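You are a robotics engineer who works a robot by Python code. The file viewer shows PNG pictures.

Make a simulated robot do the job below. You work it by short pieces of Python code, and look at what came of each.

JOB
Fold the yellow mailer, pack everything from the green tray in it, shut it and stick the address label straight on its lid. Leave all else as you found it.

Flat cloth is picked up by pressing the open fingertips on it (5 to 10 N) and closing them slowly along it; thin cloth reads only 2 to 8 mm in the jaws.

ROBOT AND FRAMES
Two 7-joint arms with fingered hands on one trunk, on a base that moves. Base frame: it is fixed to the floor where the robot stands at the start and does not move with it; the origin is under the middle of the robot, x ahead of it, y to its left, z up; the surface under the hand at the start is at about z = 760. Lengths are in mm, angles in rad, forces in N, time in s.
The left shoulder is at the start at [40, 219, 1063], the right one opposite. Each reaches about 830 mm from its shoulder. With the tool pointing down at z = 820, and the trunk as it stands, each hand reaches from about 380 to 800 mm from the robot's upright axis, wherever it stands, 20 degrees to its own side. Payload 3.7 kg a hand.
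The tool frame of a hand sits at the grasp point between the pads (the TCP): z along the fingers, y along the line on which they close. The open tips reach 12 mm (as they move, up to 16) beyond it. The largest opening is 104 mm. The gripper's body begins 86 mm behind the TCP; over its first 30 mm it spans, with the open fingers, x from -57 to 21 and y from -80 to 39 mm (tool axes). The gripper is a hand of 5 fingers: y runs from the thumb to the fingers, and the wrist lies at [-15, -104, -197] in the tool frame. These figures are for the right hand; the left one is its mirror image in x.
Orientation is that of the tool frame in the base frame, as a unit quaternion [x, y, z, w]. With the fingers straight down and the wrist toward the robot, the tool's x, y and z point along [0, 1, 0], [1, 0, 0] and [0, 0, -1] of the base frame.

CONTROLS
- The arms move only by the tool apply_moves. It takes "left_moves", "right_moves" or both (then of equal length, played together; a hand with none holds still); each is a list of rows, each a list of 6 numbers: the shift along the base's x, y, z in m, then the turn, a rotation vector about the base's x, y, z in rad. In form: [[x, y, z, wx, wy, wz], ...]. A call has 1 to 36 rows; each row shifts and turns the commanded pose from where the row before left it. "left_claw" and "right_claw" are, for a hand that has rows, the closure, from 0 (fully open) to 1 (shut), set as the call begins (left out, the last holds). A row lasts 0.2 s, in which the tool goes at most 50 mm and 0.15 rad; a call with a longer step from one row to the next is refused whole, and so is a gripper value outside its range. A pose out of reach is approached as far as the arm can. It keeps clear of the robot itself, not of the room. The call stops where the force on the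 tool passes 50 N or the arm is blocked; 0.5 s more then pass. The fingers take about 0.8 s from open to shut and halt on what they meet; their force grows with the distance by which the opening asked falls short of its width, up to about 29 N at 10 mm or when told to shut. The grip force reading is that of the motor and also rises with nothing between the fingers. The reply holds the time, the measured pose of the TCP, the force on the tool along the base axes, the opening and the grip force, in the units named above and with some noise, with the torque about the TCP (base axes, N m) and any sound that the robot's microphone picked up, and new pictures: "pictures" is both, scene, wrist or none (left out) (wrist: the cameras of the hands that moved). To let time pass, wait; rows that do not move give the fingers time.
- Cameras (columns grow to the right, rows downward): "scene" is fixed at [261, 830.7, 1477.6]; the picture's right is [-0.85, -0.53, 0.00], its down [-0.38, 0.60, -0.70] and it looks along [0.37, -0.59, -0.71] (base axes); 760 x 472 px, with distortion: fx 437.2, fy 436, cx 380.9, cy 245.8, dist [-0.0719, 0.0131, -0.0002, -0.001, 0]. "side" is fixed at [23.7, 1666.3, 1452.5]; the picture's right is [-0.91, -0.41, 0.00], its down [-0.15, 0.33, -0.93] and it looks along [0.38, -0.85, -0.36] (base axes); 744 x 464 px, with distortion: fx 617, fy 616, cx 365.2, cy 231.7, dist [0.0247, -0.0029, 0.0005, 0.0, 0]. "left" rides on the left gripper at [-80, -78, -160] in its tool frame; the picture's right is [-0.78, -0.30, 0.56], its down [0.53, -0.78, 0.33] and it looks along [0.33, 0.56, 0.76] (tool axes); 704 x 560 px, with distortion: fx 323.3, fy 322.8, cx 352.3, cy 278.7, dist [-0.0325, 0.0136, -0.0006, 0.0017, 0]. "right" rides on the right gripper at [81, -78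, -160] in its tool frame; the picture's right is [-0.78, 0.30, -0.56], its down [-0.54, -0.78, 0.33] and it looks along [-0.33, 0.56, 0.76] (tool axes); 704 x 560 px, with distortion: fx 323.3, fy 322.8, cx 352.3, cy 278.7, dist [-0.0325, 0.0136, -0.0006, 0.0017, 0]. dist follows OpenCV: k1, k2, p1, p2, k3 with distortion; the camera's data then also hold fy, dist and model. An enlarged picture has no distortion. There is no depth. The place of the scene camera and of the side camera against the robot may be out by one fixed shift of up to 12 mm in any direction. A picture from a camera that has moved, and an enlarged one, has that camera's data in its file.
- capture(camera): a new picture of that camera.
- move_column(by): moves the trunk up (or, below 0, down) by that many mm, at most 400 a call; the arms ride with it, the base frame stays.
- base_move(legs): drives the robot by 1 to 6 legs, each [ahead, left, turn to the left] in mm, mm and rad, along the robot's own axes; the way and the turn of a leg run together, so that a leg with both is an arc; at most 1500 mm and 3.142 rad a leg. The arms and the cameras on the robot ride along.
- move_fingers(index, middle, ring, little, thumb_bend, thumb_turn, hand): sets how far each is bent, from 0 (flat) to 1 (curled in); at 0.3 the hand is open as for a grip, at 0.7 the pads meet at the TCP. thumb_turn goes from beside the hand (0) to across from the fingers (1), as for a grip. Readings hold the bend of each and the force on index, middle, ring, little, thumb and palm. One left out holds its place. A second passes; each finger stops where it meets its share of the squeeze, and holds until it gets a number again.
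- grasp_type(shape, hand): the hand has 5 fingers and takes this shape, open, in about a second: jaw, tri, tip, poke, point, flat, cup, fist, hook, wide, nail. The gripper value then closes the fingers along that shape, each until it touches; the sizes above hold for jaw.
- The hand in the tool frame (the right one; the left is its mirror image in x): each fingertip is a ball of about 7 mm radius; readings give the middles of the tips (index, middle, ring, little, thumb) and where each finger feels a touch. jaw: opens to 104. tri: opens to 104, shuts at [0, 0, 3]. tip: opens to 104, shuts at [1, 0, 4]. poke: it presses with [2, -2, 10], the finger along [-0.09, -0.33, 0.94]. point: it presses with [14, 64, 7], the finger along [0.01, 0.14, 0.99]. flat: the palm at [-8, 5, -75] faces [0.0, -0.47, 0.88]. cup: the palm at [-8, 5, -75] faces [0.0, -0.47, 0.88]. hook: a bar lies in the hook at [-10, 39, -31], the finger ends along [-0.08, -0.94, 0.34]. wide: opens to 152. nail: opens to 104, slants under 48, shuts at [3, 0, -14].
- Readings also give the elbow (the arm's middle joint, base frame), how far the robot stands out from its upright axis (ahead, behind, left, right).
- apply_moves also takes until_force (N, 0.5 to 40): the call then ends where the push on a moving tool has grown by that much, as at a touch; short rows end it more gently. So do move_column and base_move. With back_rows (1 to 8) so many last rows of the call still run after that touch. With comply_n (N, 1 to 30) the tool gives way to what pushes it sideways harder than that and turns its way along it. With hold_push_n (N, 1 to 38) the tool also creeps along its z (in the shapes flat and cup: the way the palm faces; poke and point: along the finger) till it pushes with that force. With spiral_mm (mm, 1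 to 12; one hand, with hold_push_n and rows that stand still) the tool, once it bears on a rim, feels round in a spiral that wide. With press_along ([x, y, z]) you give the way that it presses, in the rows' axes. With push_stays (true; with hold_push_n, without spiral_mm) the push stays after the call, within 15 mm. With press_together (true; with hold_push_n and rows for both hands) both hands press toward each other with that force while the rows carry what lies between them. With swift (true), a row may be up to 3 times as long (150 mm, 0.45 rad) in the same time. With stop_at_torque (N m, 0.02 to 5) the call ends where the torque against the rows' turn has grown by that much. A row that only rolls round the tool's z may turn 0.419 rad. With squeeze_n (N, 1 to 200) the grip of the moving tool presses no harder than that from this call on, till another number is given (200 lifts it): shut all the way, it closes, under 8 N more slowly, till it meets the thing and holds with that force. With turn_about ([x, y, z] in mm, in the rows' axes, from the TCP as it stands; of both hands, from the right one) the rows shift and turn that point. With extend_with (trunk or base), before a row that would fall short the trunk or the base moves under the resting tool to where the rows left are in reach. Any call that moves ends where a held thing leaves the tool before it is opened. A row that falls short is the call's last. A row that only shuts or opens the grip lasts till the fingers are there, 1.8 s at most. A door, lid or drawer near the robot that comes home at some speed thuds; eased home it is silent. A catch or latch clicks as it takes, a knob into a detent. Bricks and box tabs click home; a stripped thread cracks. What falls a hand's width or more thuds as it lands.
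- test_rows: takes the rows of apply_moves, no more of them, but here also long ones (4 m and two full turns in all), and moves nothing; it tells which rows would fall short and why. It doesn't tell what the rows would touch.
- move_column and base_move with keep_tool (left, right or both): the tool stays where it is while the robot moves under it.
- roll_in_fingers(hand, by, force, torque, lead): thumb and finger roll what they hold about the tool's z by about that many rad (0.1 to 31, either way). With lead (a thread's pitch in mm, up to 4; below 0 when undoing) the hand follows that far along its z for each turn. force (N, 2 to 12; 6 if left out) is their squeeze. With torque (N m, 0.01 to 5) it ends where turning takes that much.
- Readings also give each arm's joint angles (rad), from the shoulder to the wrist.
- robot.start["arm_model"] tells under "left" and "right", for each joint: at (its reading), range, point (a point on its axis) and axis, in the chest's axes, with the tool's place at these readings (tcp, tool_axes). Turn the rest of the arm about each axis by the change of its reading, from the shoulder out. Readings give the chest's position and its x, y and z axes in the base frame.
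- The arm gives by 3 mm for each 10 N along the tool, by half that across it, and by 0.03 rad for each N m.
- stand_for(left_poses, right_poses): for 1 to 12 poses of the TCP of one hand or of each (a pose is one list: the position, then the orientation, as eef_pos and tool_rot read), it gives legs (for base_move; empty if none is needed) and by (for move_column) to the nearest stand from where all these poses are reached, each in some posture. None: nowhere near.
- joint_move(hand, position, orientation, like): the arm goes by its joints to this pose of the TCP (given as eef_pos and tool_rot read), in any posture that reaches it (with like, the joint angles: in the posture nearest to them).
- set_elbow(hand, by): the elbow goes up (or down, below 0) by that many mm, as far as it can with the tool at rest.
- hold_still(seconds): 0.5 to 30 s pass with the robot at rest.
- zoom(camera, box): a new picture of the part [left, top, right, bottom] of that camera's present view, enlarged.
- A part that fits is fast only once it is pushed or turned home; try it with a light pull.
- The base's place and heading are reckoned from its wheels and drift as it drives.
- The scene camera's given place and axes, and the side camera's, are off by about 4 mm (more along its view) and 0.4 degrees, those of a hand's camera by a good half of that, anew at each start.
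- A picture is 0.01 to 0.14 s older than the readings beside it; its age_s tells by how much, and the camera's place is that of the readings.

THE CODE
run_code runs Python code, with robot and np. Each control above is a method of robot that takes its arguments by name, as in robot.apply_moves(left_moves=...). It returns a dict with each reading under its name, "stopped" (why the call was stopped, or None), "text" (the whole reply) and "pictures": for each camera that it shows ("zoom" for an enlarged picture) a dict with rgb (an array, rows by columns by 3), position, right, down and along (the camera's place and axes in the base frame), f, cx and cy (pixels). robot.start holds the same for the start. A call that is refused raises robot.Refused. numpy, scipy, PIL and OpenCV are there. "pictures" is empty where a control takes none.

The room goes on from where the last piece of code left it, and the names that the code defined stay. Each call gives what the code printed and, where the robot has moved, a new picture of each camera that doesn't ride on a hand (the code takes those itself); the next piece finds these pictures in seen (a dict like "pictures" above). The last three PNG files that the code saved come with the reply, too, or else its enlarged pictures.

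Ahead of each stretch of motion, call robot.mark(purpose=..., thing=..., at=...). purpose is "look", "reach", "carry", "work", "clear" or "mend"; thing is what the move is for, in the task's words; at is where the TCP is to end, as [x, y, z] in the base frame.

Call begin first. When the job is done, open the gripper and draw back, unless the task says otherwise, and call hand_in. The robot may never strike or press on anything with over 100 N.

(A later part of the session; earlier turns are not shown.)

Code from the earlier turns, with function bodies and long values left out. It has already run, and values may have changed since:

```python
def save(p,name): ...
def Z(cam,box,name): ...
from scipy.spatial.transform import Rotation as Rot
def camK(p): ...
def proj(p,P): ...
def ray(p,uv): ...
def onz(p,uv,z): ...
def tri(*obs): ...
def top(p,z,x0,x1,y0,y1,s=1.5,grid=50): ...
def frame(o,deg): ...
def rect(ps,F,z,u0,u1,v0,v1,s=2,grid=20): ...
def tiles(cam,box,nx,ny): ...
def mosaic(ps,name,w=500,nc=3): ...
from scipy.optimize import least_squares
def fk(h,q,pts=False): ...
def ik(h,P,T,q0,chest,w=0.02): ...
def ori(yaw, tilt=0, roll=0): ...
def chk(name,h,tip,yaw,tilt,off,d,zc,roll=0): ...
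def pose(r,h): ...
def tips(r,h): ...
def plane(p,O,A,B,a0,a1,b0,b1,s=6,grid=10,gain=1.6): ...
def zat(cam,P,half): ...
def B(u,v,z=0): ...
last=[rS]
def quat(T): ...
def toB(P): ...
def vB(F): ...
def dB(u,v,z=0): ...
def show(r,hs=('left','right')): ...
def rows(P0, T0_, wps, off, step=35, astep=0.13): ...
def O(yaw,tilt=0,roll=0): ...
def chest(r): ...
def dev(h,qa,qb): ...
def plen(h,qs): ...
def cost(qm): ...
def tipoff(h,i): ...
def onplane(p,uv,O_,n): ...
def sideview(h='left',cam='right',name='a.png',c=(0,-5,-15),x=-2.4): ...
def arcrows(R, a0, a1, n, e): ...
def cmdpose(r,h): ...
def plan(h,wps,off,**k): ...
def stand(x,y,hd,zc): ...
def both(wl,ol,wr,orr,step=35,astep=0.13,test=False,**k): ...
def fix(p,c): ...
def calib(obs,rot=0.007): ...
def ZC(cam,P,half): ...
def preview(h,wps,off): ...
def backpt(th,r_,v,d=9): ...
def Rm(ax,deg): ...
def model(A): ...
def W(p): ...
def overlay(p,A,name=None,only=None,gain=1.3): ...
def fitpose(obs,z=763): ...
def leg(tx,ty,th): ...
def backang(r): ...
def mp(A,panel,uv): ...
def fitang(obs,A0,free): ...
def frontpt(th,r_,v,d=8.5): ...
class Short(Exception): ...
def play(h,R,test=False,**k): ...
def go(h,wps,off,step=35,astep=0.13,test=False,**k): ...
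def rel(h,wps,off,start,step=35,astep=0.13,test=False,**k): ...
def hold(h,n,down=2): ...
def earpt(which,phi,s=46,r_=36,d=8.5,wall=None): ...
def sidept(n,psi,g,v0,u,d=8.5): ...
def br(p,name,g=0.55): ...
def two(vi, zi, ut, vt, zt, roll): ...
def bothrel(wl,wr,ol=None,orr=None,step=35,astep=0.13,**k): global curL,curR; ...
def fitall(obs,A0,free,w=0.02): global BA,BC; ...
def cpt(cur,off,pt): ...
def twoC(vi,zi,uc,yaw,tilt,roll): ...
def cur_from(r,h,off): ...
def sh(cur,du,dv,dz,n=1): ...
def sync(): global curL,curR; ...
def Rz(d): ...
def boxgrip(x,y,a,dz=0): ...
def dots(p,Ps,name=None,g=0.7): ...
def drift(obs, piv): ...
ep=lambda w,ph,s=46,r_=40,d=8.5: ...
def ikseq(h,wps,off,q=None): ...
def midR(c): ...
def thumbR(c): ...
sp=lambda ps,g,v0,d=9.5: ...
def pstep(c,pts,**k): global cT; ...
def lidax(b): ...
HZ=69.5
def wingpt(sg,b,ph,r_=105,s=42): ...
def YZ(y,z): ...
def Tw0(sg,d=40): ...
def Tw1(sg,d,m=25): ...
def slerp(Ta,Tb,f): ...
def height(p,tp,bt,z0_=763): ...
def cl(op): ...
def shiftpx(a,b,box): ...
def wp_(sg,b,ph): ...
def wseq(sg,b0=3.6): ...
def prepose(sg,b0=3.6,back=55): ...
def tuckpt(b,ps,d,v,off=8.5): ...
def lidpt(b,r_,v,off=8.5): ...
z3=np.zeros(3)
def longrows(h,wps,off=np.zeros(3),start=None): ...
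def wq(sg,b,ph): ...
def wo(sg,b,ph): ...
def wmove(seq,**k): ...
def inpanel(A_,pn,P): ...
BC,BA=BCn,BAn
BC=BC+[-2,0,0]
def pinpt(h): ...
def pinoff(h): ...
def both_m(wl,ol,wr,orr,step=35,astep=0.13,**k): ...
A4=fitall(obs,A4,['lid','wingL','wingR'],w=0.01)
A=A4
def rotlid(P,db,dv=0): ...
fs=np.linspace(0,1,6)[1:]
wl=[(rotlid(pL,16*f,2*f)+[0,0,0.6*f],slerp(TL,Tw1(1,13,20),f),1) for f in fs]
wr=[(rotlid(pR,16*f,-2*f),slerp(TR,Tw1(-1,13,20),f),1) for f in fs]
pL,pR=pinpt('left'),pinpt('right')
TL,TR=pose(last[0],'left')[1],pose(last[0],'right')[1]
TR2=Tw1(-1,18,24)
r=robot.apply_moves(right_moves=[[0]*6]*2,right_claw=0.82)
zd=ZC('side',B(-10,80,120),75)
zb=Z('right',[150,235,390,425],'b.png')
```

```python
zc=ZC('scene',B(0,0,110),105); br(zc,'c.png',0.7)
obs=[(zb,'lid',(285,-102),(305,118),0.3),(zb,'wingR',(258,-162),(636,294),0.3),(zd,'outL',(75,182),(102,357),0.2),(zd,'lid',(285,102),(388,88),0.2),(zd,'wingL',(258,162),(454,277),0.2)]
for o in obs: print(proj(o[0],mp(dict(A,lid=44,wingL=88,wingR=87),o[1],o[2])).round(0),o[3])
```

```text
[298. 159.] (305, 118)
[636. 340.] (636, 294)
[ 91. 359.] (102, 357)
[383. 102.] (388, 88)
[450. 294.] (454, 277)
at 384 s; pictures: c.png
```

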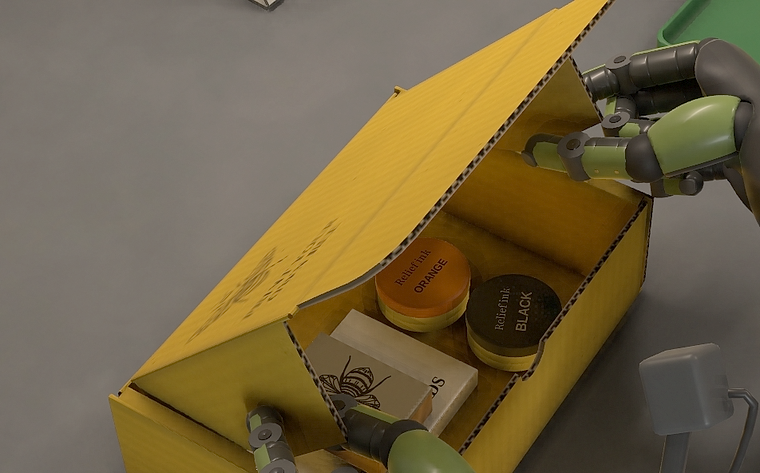

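```python
obs+=[(zc,'outL',(75,182),(109,395),0.4),(zc,'outR',(75,-182),(396,87),0.4),(zc,'outR',(-75,-182),(653,198),0.4),(zc,'base',(-75,-116),(643,285),0.4),(zc,'lid',(285,102),(290,316),0.4),(zc,'wingL',(258,162),(346,442),0.3),(zc,'lid',(285,-102),(558,9),0.3)]
A5=fitall(obs,dict(A,lid=43,wingL=88,wingR=87),['lid','wingL','wingR'],w=0.01)
overlay(zc,A5,'c.png',gain=1.5,only=['wingL','lid','tuck','topL','outL','front','outR'])
for h,sg,pn in (('left',1,'wingL'),):
    t=tips(last[0],h); print(h,(inpanel(A5,pn,t[0])-[142,sg*102,1.5]).round(1),(inpanel(A5,pn,t[4])-[142,sg*102,1.5]).round(1),toB(t[0]).round(1))
print(toB(mp(A5,'lid',(284,0))),toB(tuckpt(A5['lid'],0,0,0,0)))
```

```text
BC [589.8 376.4 760. ] BA 0.5 moved uv 1.5 -5.4 turn 1.2
{'back': 90, 'lid': 43.3, 'front': 90, 'efL': 90, 'ebL': 90, 'outL': 90, 'topL': 90, 'inL': 90, 'efR': 90, 'ebR': 90, 'outR': 90, 'topR': 90, 'inR': 90, 'wingL': 85.8, 'wingR': 86.4} res [-1. -0. -0. -0. -0. -0.  0.  1.  0.  2.  0. -1. -0.  0. -0.  0.  0.  1.
  1. -1.  0. -0. -0.  2.]
left [ 87.2  37.8 -12.2] [89.7 42.2  1. ] [-13.1 116.9 108.2]
[-2.38862061e+01  8.85402862e-15  1.73343732e+02] [-2.45720245e+01  1.65978342e-14  1.73571504e+02]
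at 384 s; pictures: c.png
```

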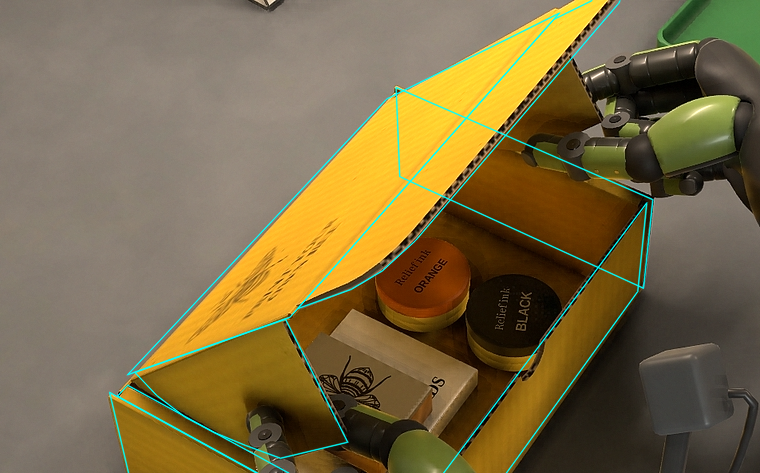

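```python
A=A5; BC[1]=379.5; bH=43.3
oK=O(35,17); oth=np.array([0,-35.5,2.5]); VK=-5
PR,TR=pose(last[0],'right')
pre=tuckpt(bH,0,43,VK,8.5+14)-oK@oth
robot.mark(purpose='reach',thing='tuck flap of the mailer lid',at=[float(x) for x in pre])
wps=[(B(-58,-112,112),TR,2),(B(-98,-116,138),slerp(TR,oK,0.12)),(B(-124,-104,195),slerp(TR,oK,0.38)),(B(-112,-66,258),slerp(TR,oK,0.68)),(B(-58,-12,272),slerp(TR,oK,0.92)),(pre+[-8,-2,12],oK),(pre,oK)]
ikseq('right',wps,z3); print(toB(pre))
r=go('right',wps,z3,astep=0.145,right_claw=0.43,pictures='wrist'); show(r,('left',)); print(r['right_fingertips'])
overlay(r['pictures']['right'],A,'a.png',only=['wingR','lid','tuck','topR','front'])
```

```text
ik [ -58. -112.  112.] [ 0.35  0.46 -0.96  2.09 -0.63 -1.45  2.71] 0 0.0
  ik [ -98. -116.  138.] [ 0.36  0.63 -1.01  2.3  -0.58 -1.45  2.53] 0 0.0
  ik [-124. -104.  195.] [ 0.61  0.83 -1.07  2.46 -0.25 -1.33  2.13] 15 0.02
  ik [-112.  -66.  258.] [ 1.09  0.83 -1.05  2.44  0.45 -1.29  1.52] 0 0.0
  ik [-58. -12. 272.] [ 1.34  0.6  -1.13  2.05  0.82 -1.21  0.94] 0 0.0
  ik [-18.  12. 245.] [ 1.37  0.49 -1.2   1.82  0.88 -1.13  0.7 ] 0 0.0
  ik [-10.  14. 233.] [ 1.35  0.48 -1.21  1.79  0.86 -1.09  0.69] 0 0.0
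[-10.47682444  14.05299873 233.06660327]
20 right hand would fall short: row 8 (row 8: joint 4 at its end (1 is at the shoulder); short by 6.0 mm and 0.035 rad; another posture of the arm reaches the last pose; with extend_with the robot looks for a place from which the rows are in reach)
right fingertips at the last pose, as now bent (base frame): [[592.0, 404.0, 995.0], [570.0, 375.0, 1038.0], [575.0, 359.0, 1044.0], [578.0, 348.0, 1050.0], [566.0, 384.0, 986.0]]
Traceback (most recent call last):
  File "code181", line 8, in <module>
    r=go('right',wps,z3,astep=0.145,right_claw=0.43,pictures='wrist'); show(r,('left',)); print(r['right_fingertips'])
  File "code61", line 12, in go
    def go(h,wps,off,step=35,astep=0.13,test=False,**k): return play(h,plan(h,wps,off,step=step,astep=astep),test,**k)
                                                                ~~~~^^^^^^^^^^^^^^^^^^^^^^^^^^^^^^^^^^^^^^^^^^^^^^^^^^
  File "code61", line 7, in play
    if not test: raise Short('not run')
                 ^^^^^^^^^^^^^^^^^^^^^^
Short: not run
at 384 s; pictures: scene, side
```

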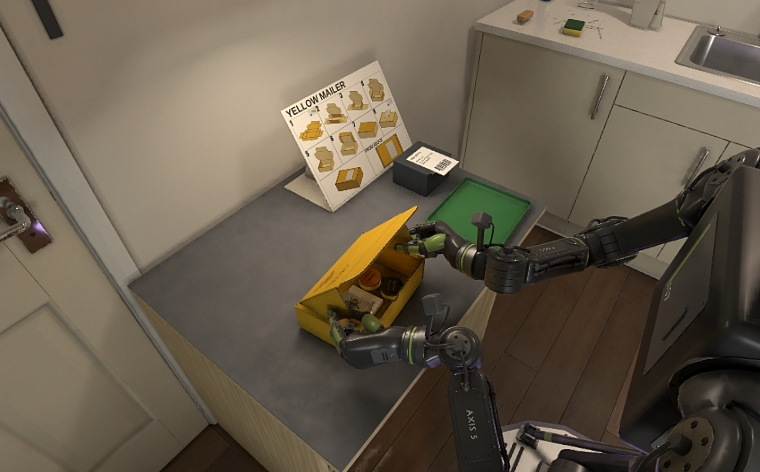

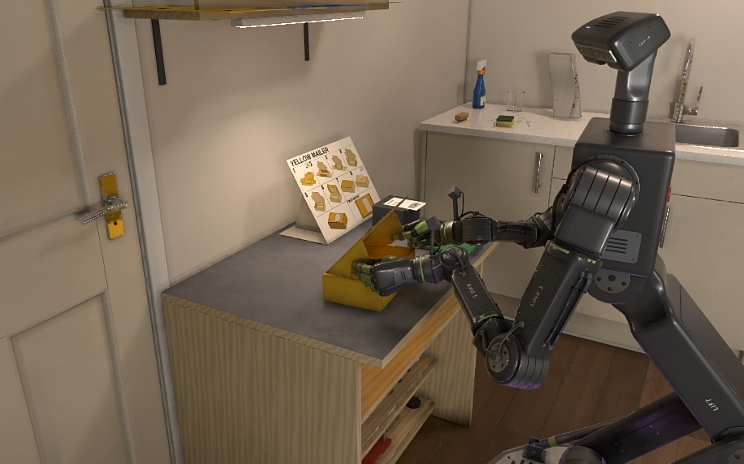

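```python
wps=[(B(-56,-112,112),TR,2),(B(-76,-136,126),slerp(TR,oK,0.1)),(B(-68,-168,172),slerp(TR,oK,0.35)),(B(-48,-156,234),slerp(TR,oK,0.62)),(B(-32,-90,268),slerp(TR,oK,0.86)),(B(-18,-10,258),oK),(pre,oK,2)]
ikseq('right',wps,z3); print(toB(pre))
r=go('right',wps,z3,astep=0.145,right_claw=0.43,pictures='wrist'); show(r,('left',)); print(r['right_fingertips'])
overlay(r['pictures']['right'],A,'a.png',only=['wingR','lid','tuck','topR','front'])
```

```text
ik [ -56. -112.  112.] [ 0.36  0.46 -0.96  2.08 -0.63 -1.45  2.71] 0 0.0
  ik [ -76. -136.  126.] [ 0.36  0.66 -0.97  2.23 -0.54 -1.38  2.6 ] 0 0.0
  ik [ -68. -168.  172.] [ 0.57  1.02 -0.97  2.32 -0.17 -1.06  2.27] 0 0.0
  ik [ -48. -156.  234.] [ 1.01  1.1  -1.05  2.24  0.47 -0.86  1.55] 0 0.0
  ik [-32. -90. 268.] [ 1.34  0.85 -1.16  2.05  0.9  -0.99  0.93] 0 0.0
  ik [-18. -10. 258.] [ 1.46  0.57 -1.27  1.84  0.97 -1.07  0.7 ] 0 0.0
  ik [-10.  14. 233.] [ 1.42  0.49 -1.3   1.79  0.89 -1.04  0.74] 0 0.0
[-10.47682444  14.05299873 233.06660327]
t 389.1 stopped: None
  right tcpB [-10.1  13.3 234.1] F(uvz) [ 0.3 -0.1 -0.6] ff [0.0, 0.0, 0.1, 0.1, 0.0, 0.0] q [ 1.42  0.5  -1.29  1.8   0.89 -1.05  0.75] elb [ 354.   22. 1087.]
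     tipsB [[18.5, 34.3, 240.9], [-19.4, -4.7, 277.7], [-14.4, -20.9, 284.6], [-11.3, -31.8, 291.0], [-39.5, -6.4, 220.0]]
  # right joints allow a turn about the tool's z of: [2.618, -2.967]
t 389.1 stopped: None
  left tcpB [-20.7 109.7 101.2] F(uvz) [0.3 0.6 3.1] ff [11.1, 0.0, 0.1, 0.0, 10.0, 0.1] q [ 0.26  0.32 -0.8   1.93 -0.82 -1.28  2.69] elb [164. 685. 835.]
     tipsB [[-14.8, 112.6, 101.4], [-77.1, 128.9, 105.5], [-87.6, 131.1, 92.2], [-95.0, 132.0, 81.5], [-20.6, 100.1, 101.9]]
  # right joints allow a turn about the tool's z of: [2.618, -2.967]
[[1.0, 36.0, 3.9], [-9.2, -4.3, -47.0], [-25.3, -7.1, -55.2], [-36.0, -8.8, -62.5], [0.5, -37.9, 3.1]]
at 389 s; pictures: scene, side, a.png
```

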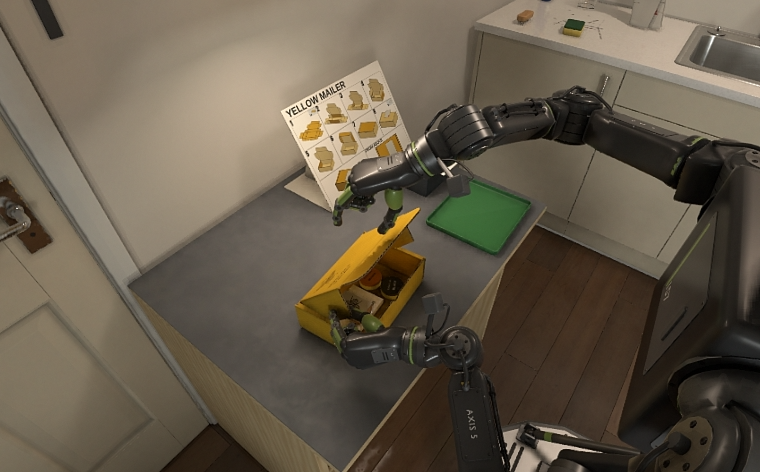

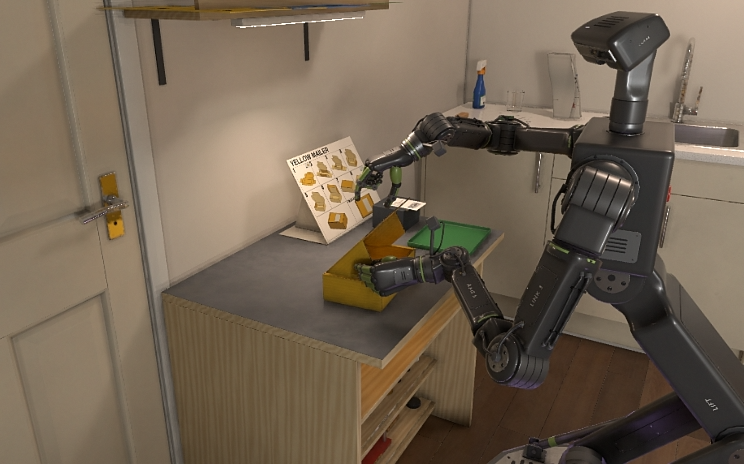

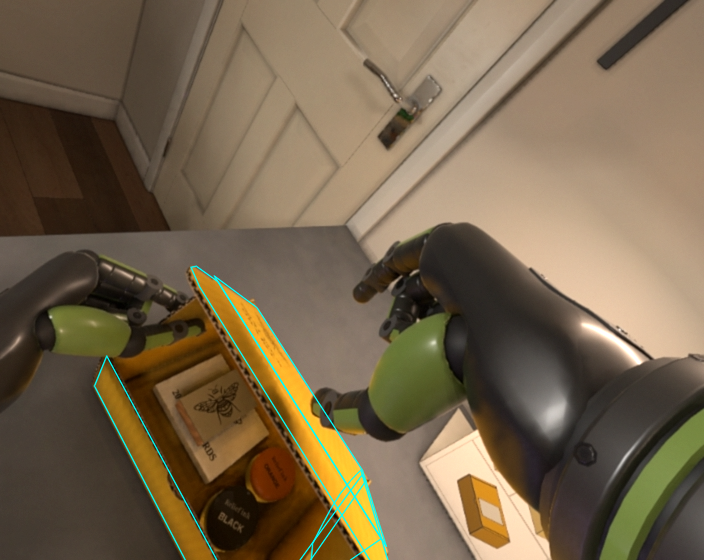

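```python
zd=ZC('side',B(-10,80,120),75); br(zd,'c.png',0.7)
for b in (43.3,45,47): print(b,proj(zd,mp(dict(A,lid=b),'lid',(285,102))).round(0),proj(zd,mp(dict(A,lid=b),'outL',(75,182))).round(0))
za=Z('left',[320,135,620,425],'a.png')
```

```text
43.3 [386. 102.] [ 95. 366.]
45 [394. 112.] [ 95. 366.]
47 [405. 124.] [ 95. 366.]
at 389 s; pictures: c.png, a.png
```

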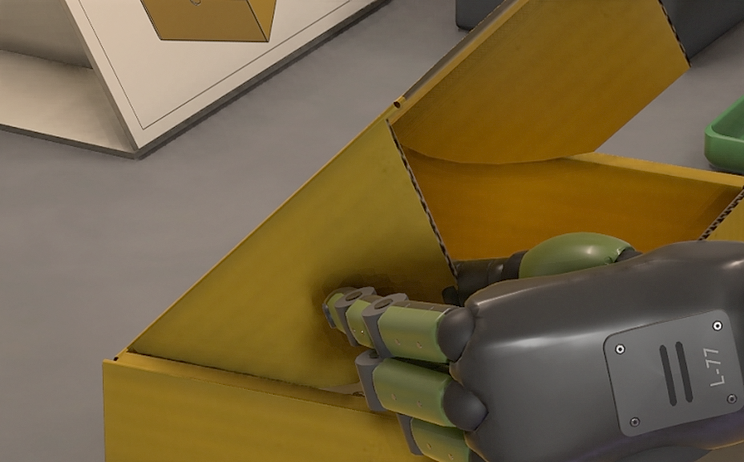

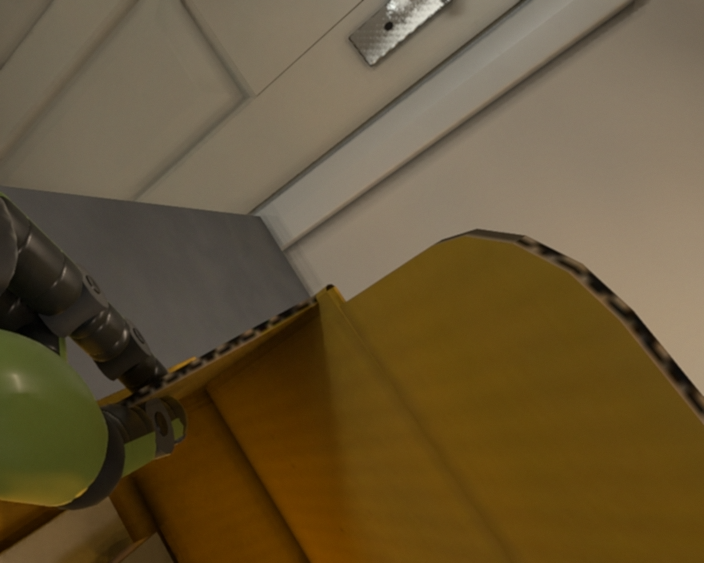

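```python
oth=np.array([0.5,-37.9,3.1])
seq=[(2,44.5),(12,45),(23,45.5),(34,46),(45,46),(56,46),(67,46),(77,46),(87,46)]
wps=[(tuckpt(b,p,42,VK,7.5),oK,2 if i==0 else 1) for i,(p,b) in enumerate(seq)]
robot.mark(purpose='work',thing='tuck flap of the mailer lid',at=[float(x) for x in wps[-1][0]-oK@oth])
r=go('right',wps,oth,pictures='wrist'); show(r,('left',)); print(r.get('right_touch'),r.get('left_touch'),toB(wps[-1][0]).round(1))
zd=ZC('side',B(-20,80,120),80); br(zd,'c.png',0.7); br(r['pictures']['right'],'a.png',0.8)
```

```text
t 391.5 stopped: None
  right tcpB [-38.   15.2 162.9] F(uvz) [-0.7  0.4  9. ] ff [0.1, 0.0, 0.0, 0.1, 8.8, 0.1] q [ 1.28  0.53 -1.36  1.9   0.69 -1.    0.85] elb [ 343.   15. 1049.]
     tipsB [[-9.5, 36.5, 169.5], [-47.1, -2.5, 206.7], [-41.9, -18.6, 213.7], [-38.7, -29.5, 220.3], [-68.6, -5.0, 149.2]]
  # right joints allow a turn about the tool's z of: [2.443, -3.316]
t 391.5 stopped: None
  left tcpB [-20.6 108.1 100.7] F(uvz) [ 0.6 -1.   0.8] ff [6.9, 0.0, 0.0, 0.0, 9.1, 0.1] q [ 0.26  0.32 -0.8   1.92 -0.81 -1.27  2.69] elb [164. 685. 835.]
     tipsB [[-16.9, 110.2, 102.0], [-76.9, 127.3, 105.3], [-87.5, 129.4, 92.1], [-95.0, 130.3, 81.5], [-22.1, 101.1, 99.4]]
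  # right joints allow a turn about the tool's z of: [2.443, -3.316]
[None, None, None, None, [3.6, -42.9, 10.9]] [[-2.0, -0.2, 4.7], None, None, None, [1.7, -2.8, 1.1]] [-65.2  -5.  145.7]
at 391 s; pictures: scene, side, c.png, a.png
```

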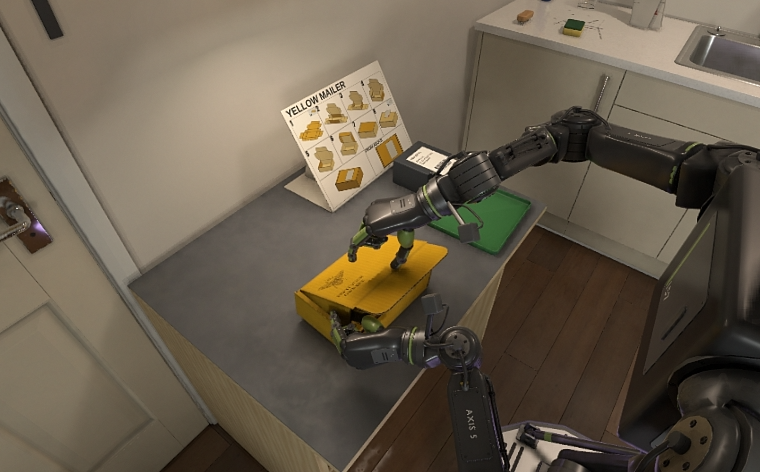

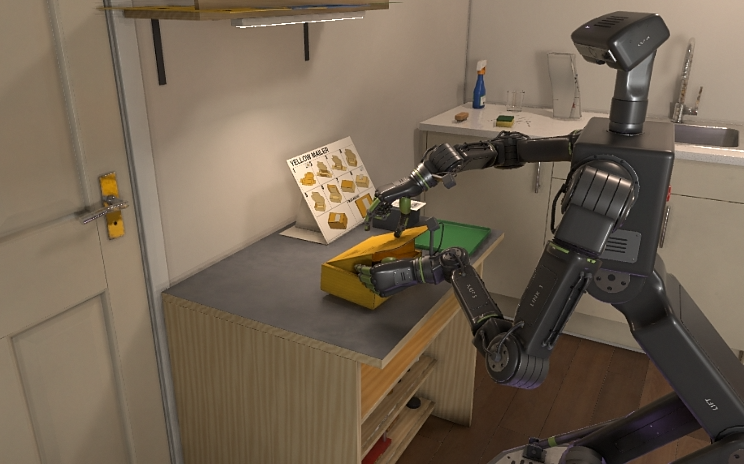

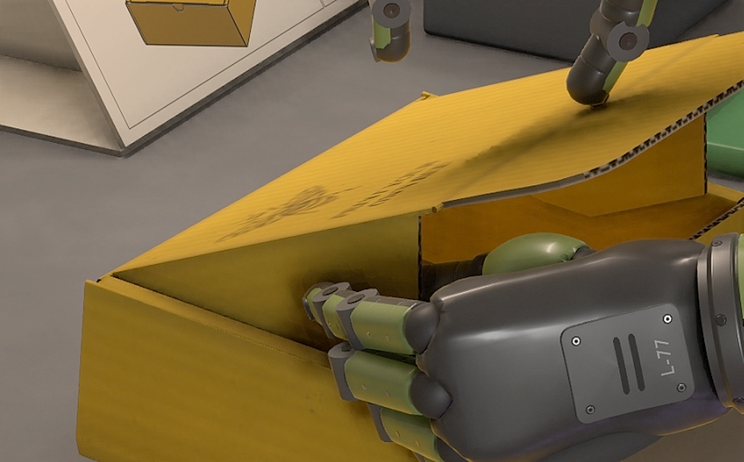

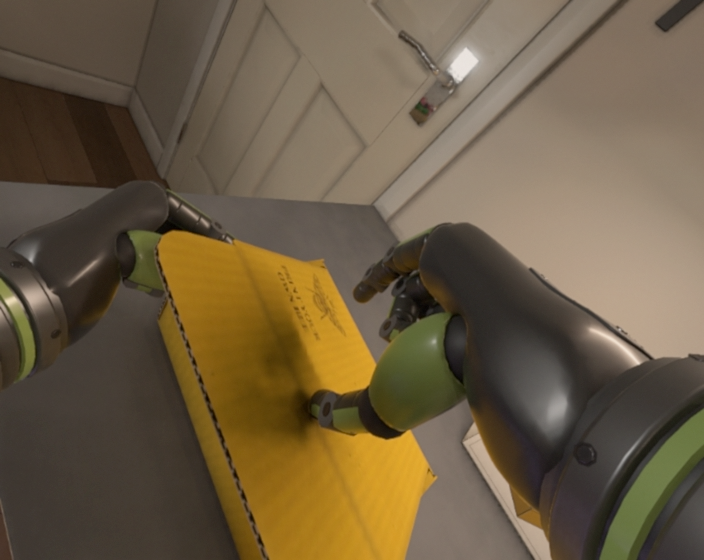

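```python
za=Z('left',[300,215,600,480],'a.png'); br(za,'a.png',0.6)
zc=ZC('scene',B(-10,60,90),70); br(zc,'b.png',0.7)
zd2=ZC('side',B(-20,20,100),50); br(zd2,'c.png',0.6)
r=robot.hold_still(seconds=0.5); show(r); print(r['left_mean force'],r['right_mean force'],r['left_torque'])
```

```text
t 392.0 stopped: None
  left tcpB [-20.6 108.1 100.6] F(uvz) [-1.2 -1.4  0. ] ff [7.0, 0.0, 0.1, 0.0, 9.1, 0.0] q [ 0.26  0.32 -0.8   1.92 -0.81 -1.27  2.69] elb [164. 685. 835.]
     tipsB [[-16.9, 110.2, 101.9], [-76.9, 127.3, 105.3], [-87.5, 129.4, 92.1], [-95.0, 130.4, 81.5], [-22.1, 101.1, 99.3]]
  right tcpB [-38.1  15.3 162.8] F(uvz) [-0.6  0.1  7.7] ff [0.0, 0.0, 0.0, 0.0, 9.0, 0.1] q [ 1.28  0.53 -1.36  1.9   0.69 -1.01  0.85] elb [ 343.   15. 1049.]
     tipsB [[-9.5, 36.6, 169.3], [-47.1, -2.4, 206.6], [-41.9, -18.4, 213.7], [-38.8, -29.3, 220.2], [-68.1, -5.6, 148.4]]
[0.35, -1.26, -0.4] [-0.64, 0.67, 8.44] [0.09, 0.09, 0.05]
at 392 s; pictures: scene, side, a.png, b.png, c.png
```

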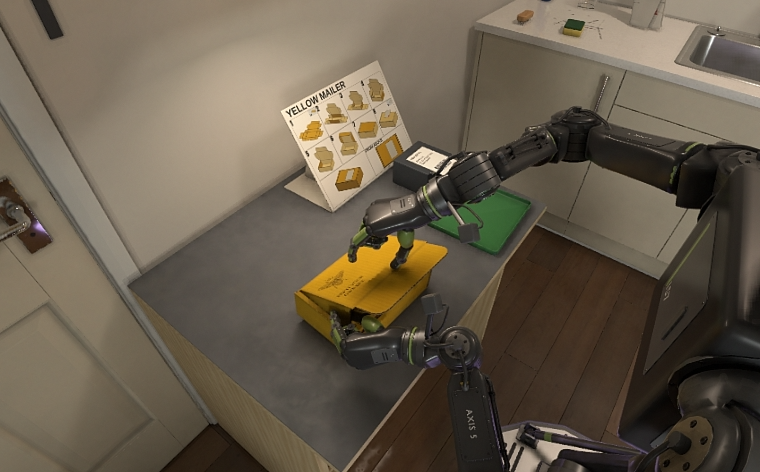

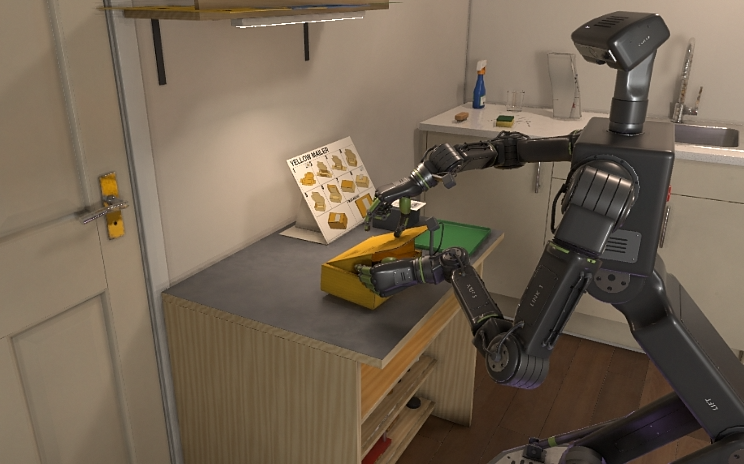

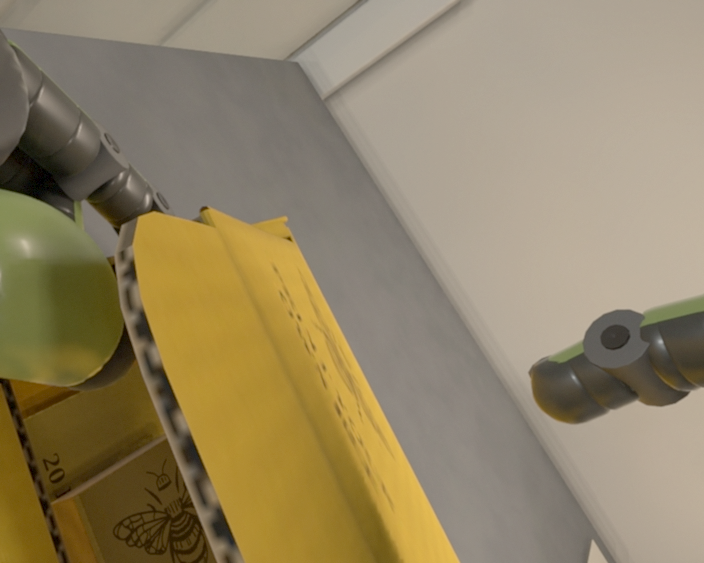

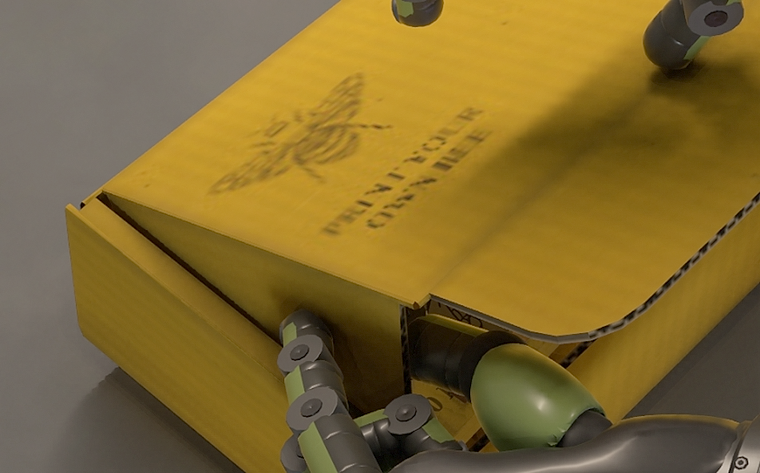

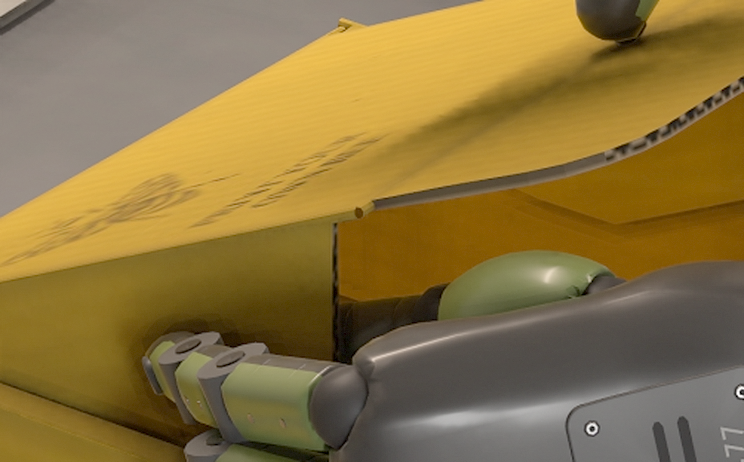

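```python
pwr=robot.capture(camera='right')['pictures']['right']
def fit6(obs,A0,free,x0=None,w=0.01):
    def pts(x,A_,pn,uv):
        R,t,_=model(A_)[pn]; p=R@np.array([uv[0],uv[1],1.5])+t
        Rw=Rot.from_euler('xyz',[x[4],x[3],x[2]],degrees=True).as_matrix()
        return Rw@(p-[-75,0,0])+[x[0],x[1],760+x[5]]
    def f(x):
        A_=dict(A0); A_.update(dict(zip(free,x[6:])))
        return np.concatenate([(proj(o[0],pts(x,A_,o[1],o[2]))-o[3])*o[4] for o in obs]+[w*(x[6:]-[A0.get(k,0) for k in free]),[0.5*x[5],0.5*x[4]]])
    s=least_squares(f,[BC[0]-75,BC[1],BA,-5,0,0]+[float(A0.get(k,0)) for k in free]); print('front edge x,y,yaw,pitch,roll,dz',s.x[:6].round(1),dict(zip(free,s.x[6:].round(1))),'res',f(s.x)[:2*len(obs)].round(0)); return s.x
obs=[(zd,'outL',(75,182),(85,283),.2),(zd,'base',(75,116),(78,455),.2),(zd,'lid',(285,102),(432,211),.2),(zd,'outR',(75,-182),(424,95),.2),(zd,'wingR',(258,-162),(707,195),.2),(zd,'wingR',(278,-103),(706,113),.1),
(zc,'outL',(75,182),(67,207),.25),(zc,'base',(75,116),(80,332),.25),(zc,'lid',(285,102),(416,304),.25),(pwr,'outL',(75,182),(323,260),1),(pwr,'outR',(75,-182),(437,477),1),(pwr,'lid',(285,102),(232,243),.7),(za,'outL',(75,182),(287,218),.4),(za,'lid',(285,102),(205,210),.4)]
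x6=fit6(obs,dict(A,lid=60),['lid'])
print(tips(last[0],'right')[4].round(1),pinpt('left').round(1))
zs_=ZC('side',B(-60,60,40),60); br(zs_,'c.png',0.6)
zs2=ZC('scene',B(-40,-80,70),60); br(zs2,'b.png',0.6)
```

```text
front edge x,y,yaw,pitch,roll,dz [513.  389.3  -8.3  -5.5   1.8   3.4] {'lid': np.float64(62.8)} res [ 0. -1. -1. -2.  0. -1.  1. -1.  1.  0. -0. -7. -0. -0. -1. -1. -1. -0.
 -0.  0. -2. -0.  1. -1. -2.  1. -2.  2.]
[521.7 373.3 908.4] [569.3 485.  860.6]
at 392 s; pictures: c.png, b.png
```

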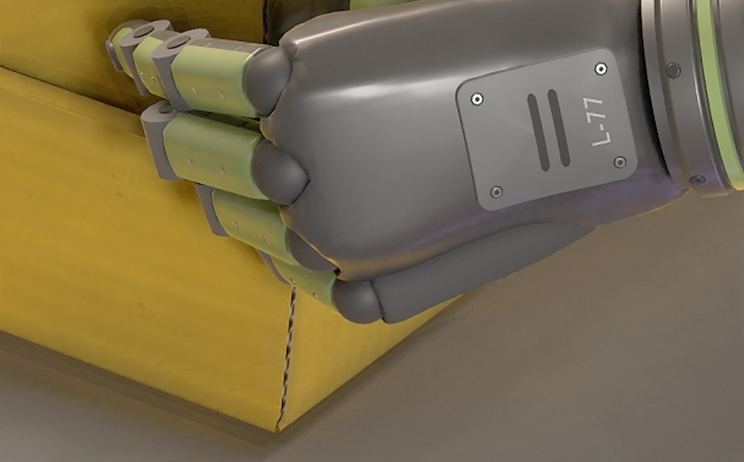

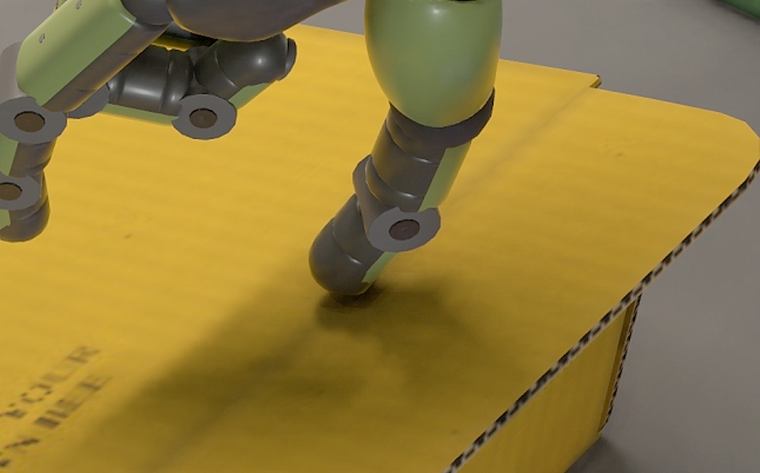

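```python
robot.mark(purpose='mend',thing='mailer rocked onto its front edge',at=[float(x) for x in np.array(last[0]['right_eef_pos'])+[0,0,25]])
r=robot.apply_moves(right_moves=[[0,0,0.004,0,0,0]]*2+[[0]*6]*2); show(r); print(r['right_mean force'],r['left_ft_force'],r['left_torque'],r.get('left_touch'))
zd=ZC('side',B(-20,80,100),80); br(zd,'c.png',0.7)
```

```text
t 393.3 stopped: None
  left tcpB [-19.6 108.7 101.7] F(uvz) [-0.6  0.4  0. ] ff [7.9, 0.1, 0.1, 0.0, 8.9, 0.1] q [ 0.26  0.32 -0.8   1.93 -0.81 -1.27  2.69] elb [164. 685. 835.]
     tipsB [[-15.9, 110.8, 103.0], [-75.9, 127.8, 106.3], [-86.5, 130.0, 93.1], [-93.9, 130.9, 82.5], [-19.6, 101.6, 102.5]]
  right tcpB [-36.2  15.  166.8] F(uvz) [ 0.6 -0.2  1.2] ff [0.1, 0.0, 0.0, 0.0, 1.4, 0.0] q [ 1.28  0.53 -1.36  1.9   0.7  -1.01  0.85] elb [ 340.   14. 1048.]
     tipsB [[-7.7, 36.4, 173.6], [-45.5, -2.7, 210.5], [-40.4, -18.8, 217.6], [-37.3, -29.7, 224.1], [-64.9, -6.1, 152.9]]
  # right joints allow a turn about the tool's z of: [2.443, -3.316]
[0.64, 0.27, 0.78] [-0.6, 0.4, 0.0] [0.06, 0.02, 0.02] [[-2.0, 1.3, 3.4], None, None, None, [-0.9, -3.3, 1.2]]
at 393 s; pictures: scene, side, c.png
```

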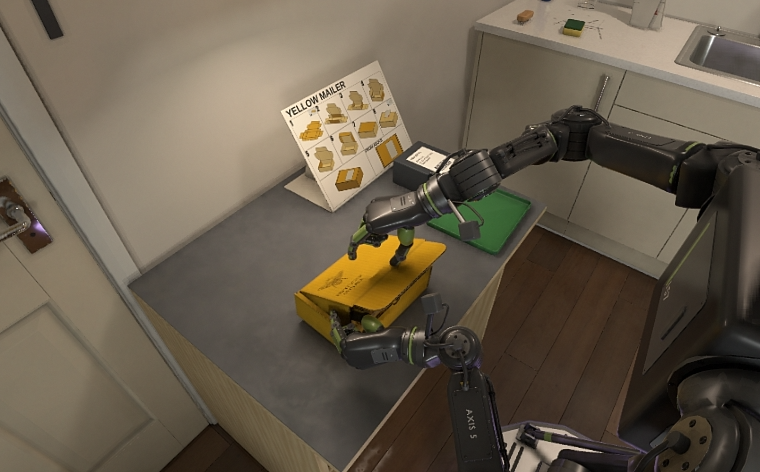

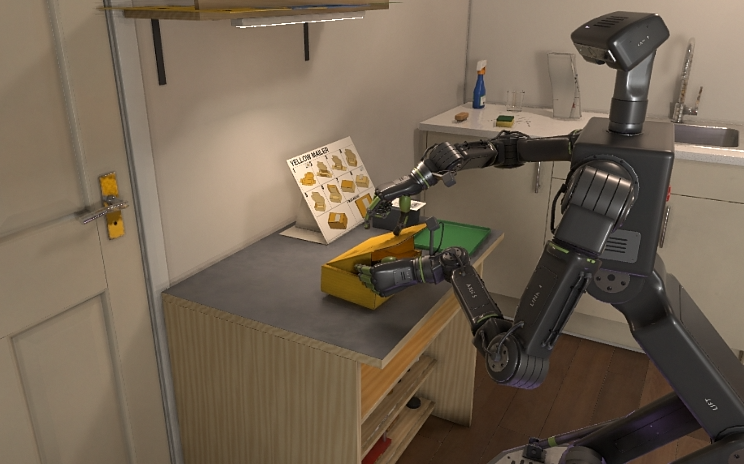

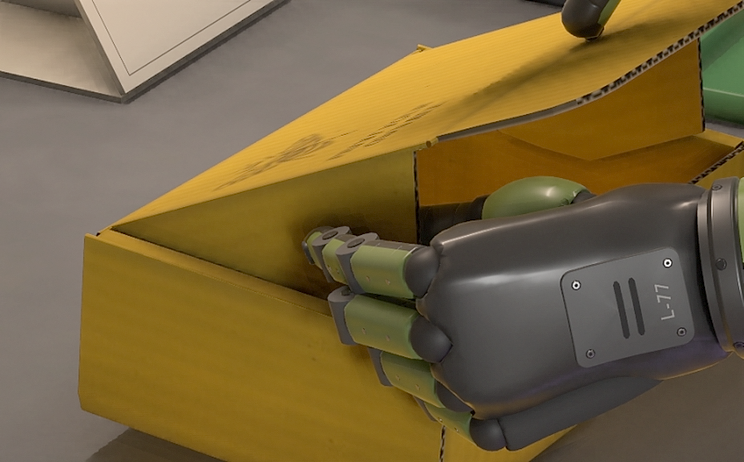

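```python
zq=ZC('side',np.array([520,285,835.]),32); br(zq,'a.png',0.55)
zl_=Z('left',[250,290,420,470],'b.png'); br(zl_,'b.png',0.5)
zs2=ZC('scene',np.array([550,490,845.]),35); br(zs2,'c.png',0.5)
```

```text
at 393 s; pictures: a.png, b.png, c.png
```

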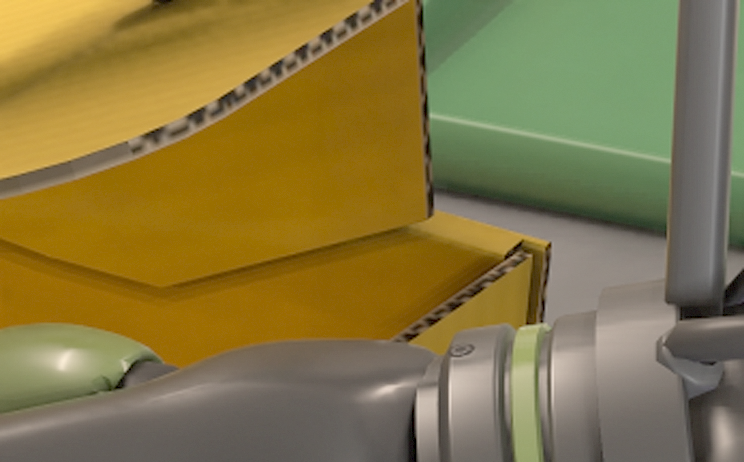

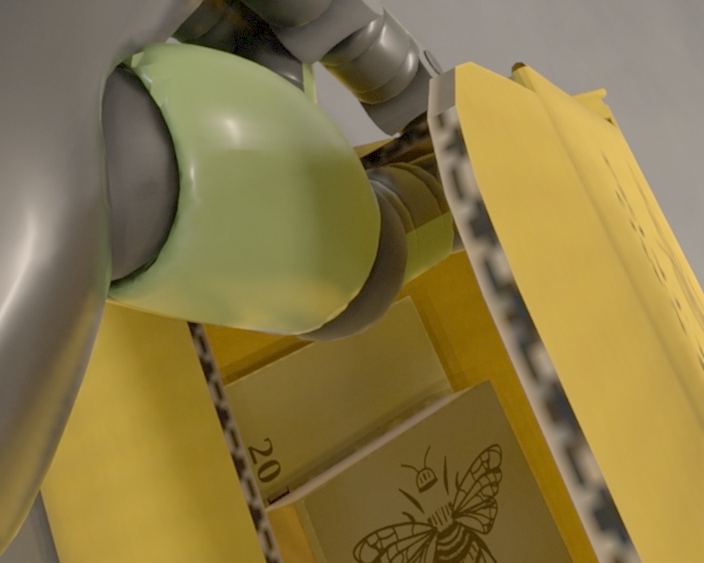

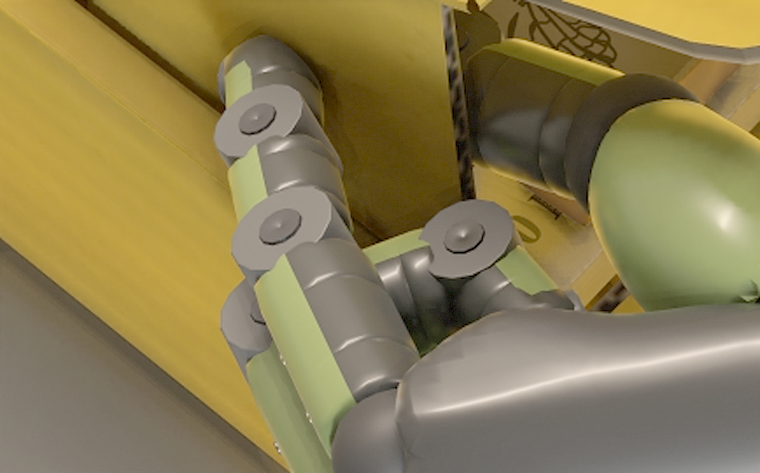

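```python
axp=np.array([513,389.3,760.]); axd=Rz(-8.3)@np.array([0,1.,0])
def swing(P,deg): return axp+Rot.from_rotvec(axd*np.radians(deg)).apply(P-axp)
pL=pinpt('left'); TL=pose(last[0],'left')[1]; tR=tips(last[0],'right')[4]; TR=pose(last[0],'right')[1]; oth=np.array(last[0]['right_fingertips'][4])
fs=[0.25,0.5,0.75,1,1]
wl=[(swing(pL,6*f)+[0,0,-1.0*f],TL,1) for f in fs]; wr=[(swing(tR,6*f)+[0,0,3*f],TR,1) for f in fs]
print((wl[-1][0]-pL).round(1),(wr[-1][0]-tR).round(1))
r=both_m(wl,pinoff('left'),wr,oth); print(r['left_torque'],r.get('right_touch'))
zd=ZC('side',B(-10,80,80),80); br(zd,'c.png',0.7); zc=ZC('scene',B(0,0,80),110); br(zc,'b.png',0.7)
```

```text
[10.4 -1.5 -6.1] [15.7 -2.3  0.7]
rows 5 5
t 394.6 stopped: None
  left tcpB [ -9.9 106.5  94.9] F(uvz) [ 0.4 -0.  -0.2] ff [6.0, 0.0, 0.1, 6.6, 8.9, 0.1] q [ 0.27  0.31 -0.8   1.88 -0.81 -1.25  2.7 ] elb [171. 680. 841.]
     tipsB [[-4.5, 107.8, 96.2], [-66.0, 126.1, 99.7], [-76.6, 128.4, 86.5], [-84.1, 129.4, 75.9], [-9.7, 98.3, 97.0]]
  right tcpB [-20.   13.6 168.1] F(uvz) [-0.5  0.3 -0.2] ff [0.0, 0.0, 0.0, 0.1, 0.1, 0.0] q [ 1.29  0.52 -1.35  1.84  0.73 -0.98  0.8 ] elb [ 345.   16. 1053.]
     tipsB [[8.5, 34.9, 174.9], [-29.3, -4.2, 211.8], [-24.2, -20.2, 218.9], [-21.1, -31.1, 225.4], [-49.8, -6.7, 154.1]]
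  # left joints allow a turn about the tool's z of: [6.283, -1.745]
  # right joints allow a turn about the tool's z of: [2.443, -3.142]
[0.1, 0.09, -0.09] None
at 395 s; pictures: scene, side, c.png, b.png
```

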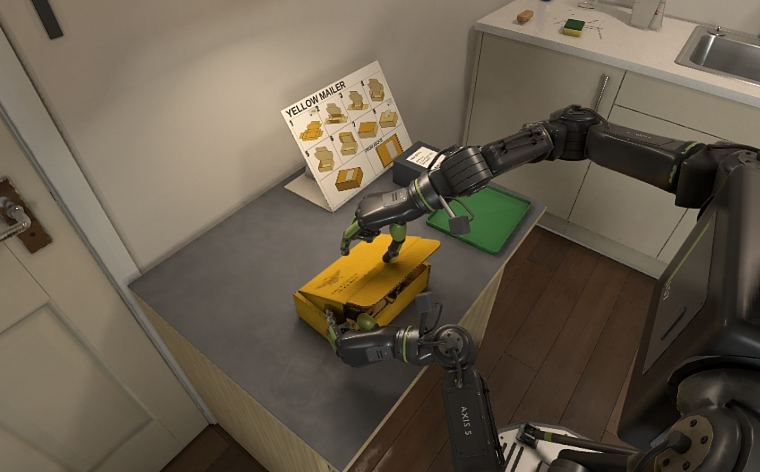

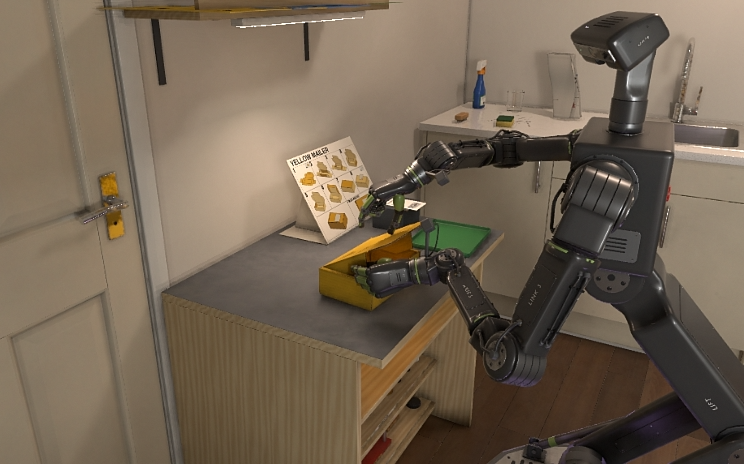

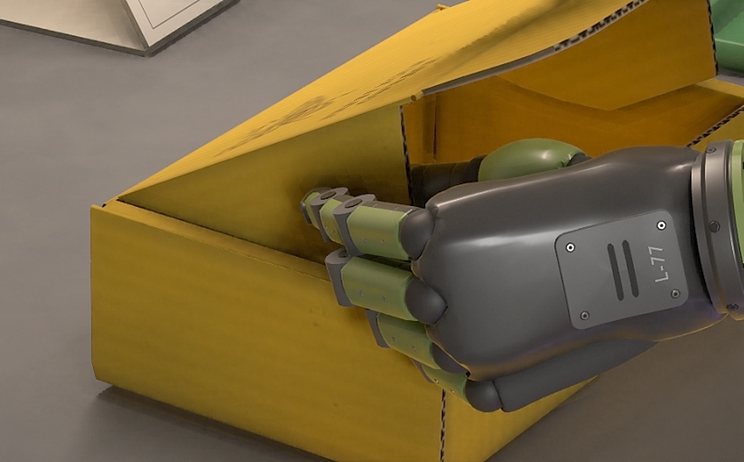

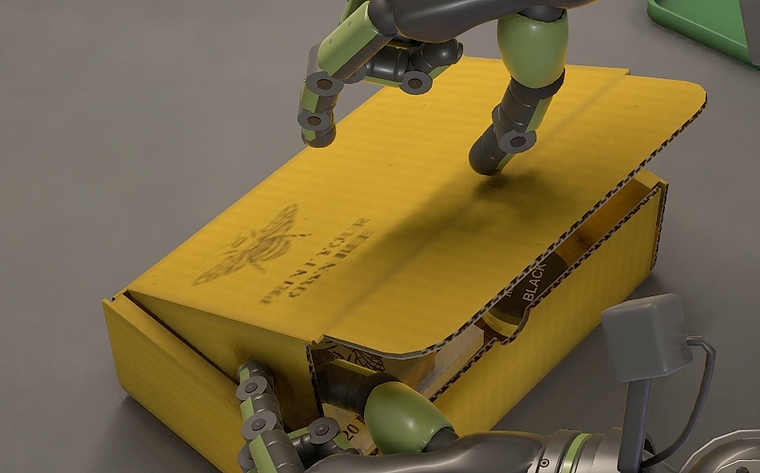

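```python
print(last[0].get('left_touch'),last[0]['left_fingertips'])
obs=[(zd,'outL',(75,182),(91,207),.2),(zd,'base',(75,116),(95,378),.2),(zd,'lid',(285,102),(413,97),.2),(zd,'outR',(75,-182),(440,6),.2),(zd,'wingR',(258,-162),(716,76),.2),
(zc,'outL',(75,182),(103,301),.35),(zc,'base',(75,116),(121,388),.35),(zc,'lid',(285,102),(313,341),.35),(zc,'lid',(285,-102),(627,69),.35),(zc,'outR',(-75,-182),(668,183),.35),(zc,'base',(-75,-116),(654,268),.35)]
x6=fit6(obs,dict(A,lid=60),['lid'])
P,T=pose(last[0],'left'); print([ (P+T@np.array(t)).round(1) if t else None for t in last[0]['left_touch']])
```

```text
[[-1.7, -0.2, 4.1], None, None, [38.7, -0.2, -44.5], [-1.8, -2.9, 2.2]] [[-2.5, 3.1, 4.0], [9.0, -3.2, -58.9], [24.4, -4.1, -66.3], [36.5, -5.2, -71.0], [-2.3, -7.7, 2.8]]
front edge x,y,yaw,pitch,roll,dz [ 5.164e+02  3.839e+02 -8.700e+00 -1.500e+00 -2.000e-01  1.100e+00] {'lid': np.float64(60.4)} res [ 0.  0. -0. -0.  0. -0. -0. -0.  0. -0.  1.  0. -0. -1.  0. -0. -1.  1.
 -0.  0.  0. -0.]
[array([582.9, 484.2, 855.6]), None, None, array([529.6, 503. , 827.4]), array([580.2, 482.4, 856.4])]
at 395 s; pictures: none, as the robot has not moved
```

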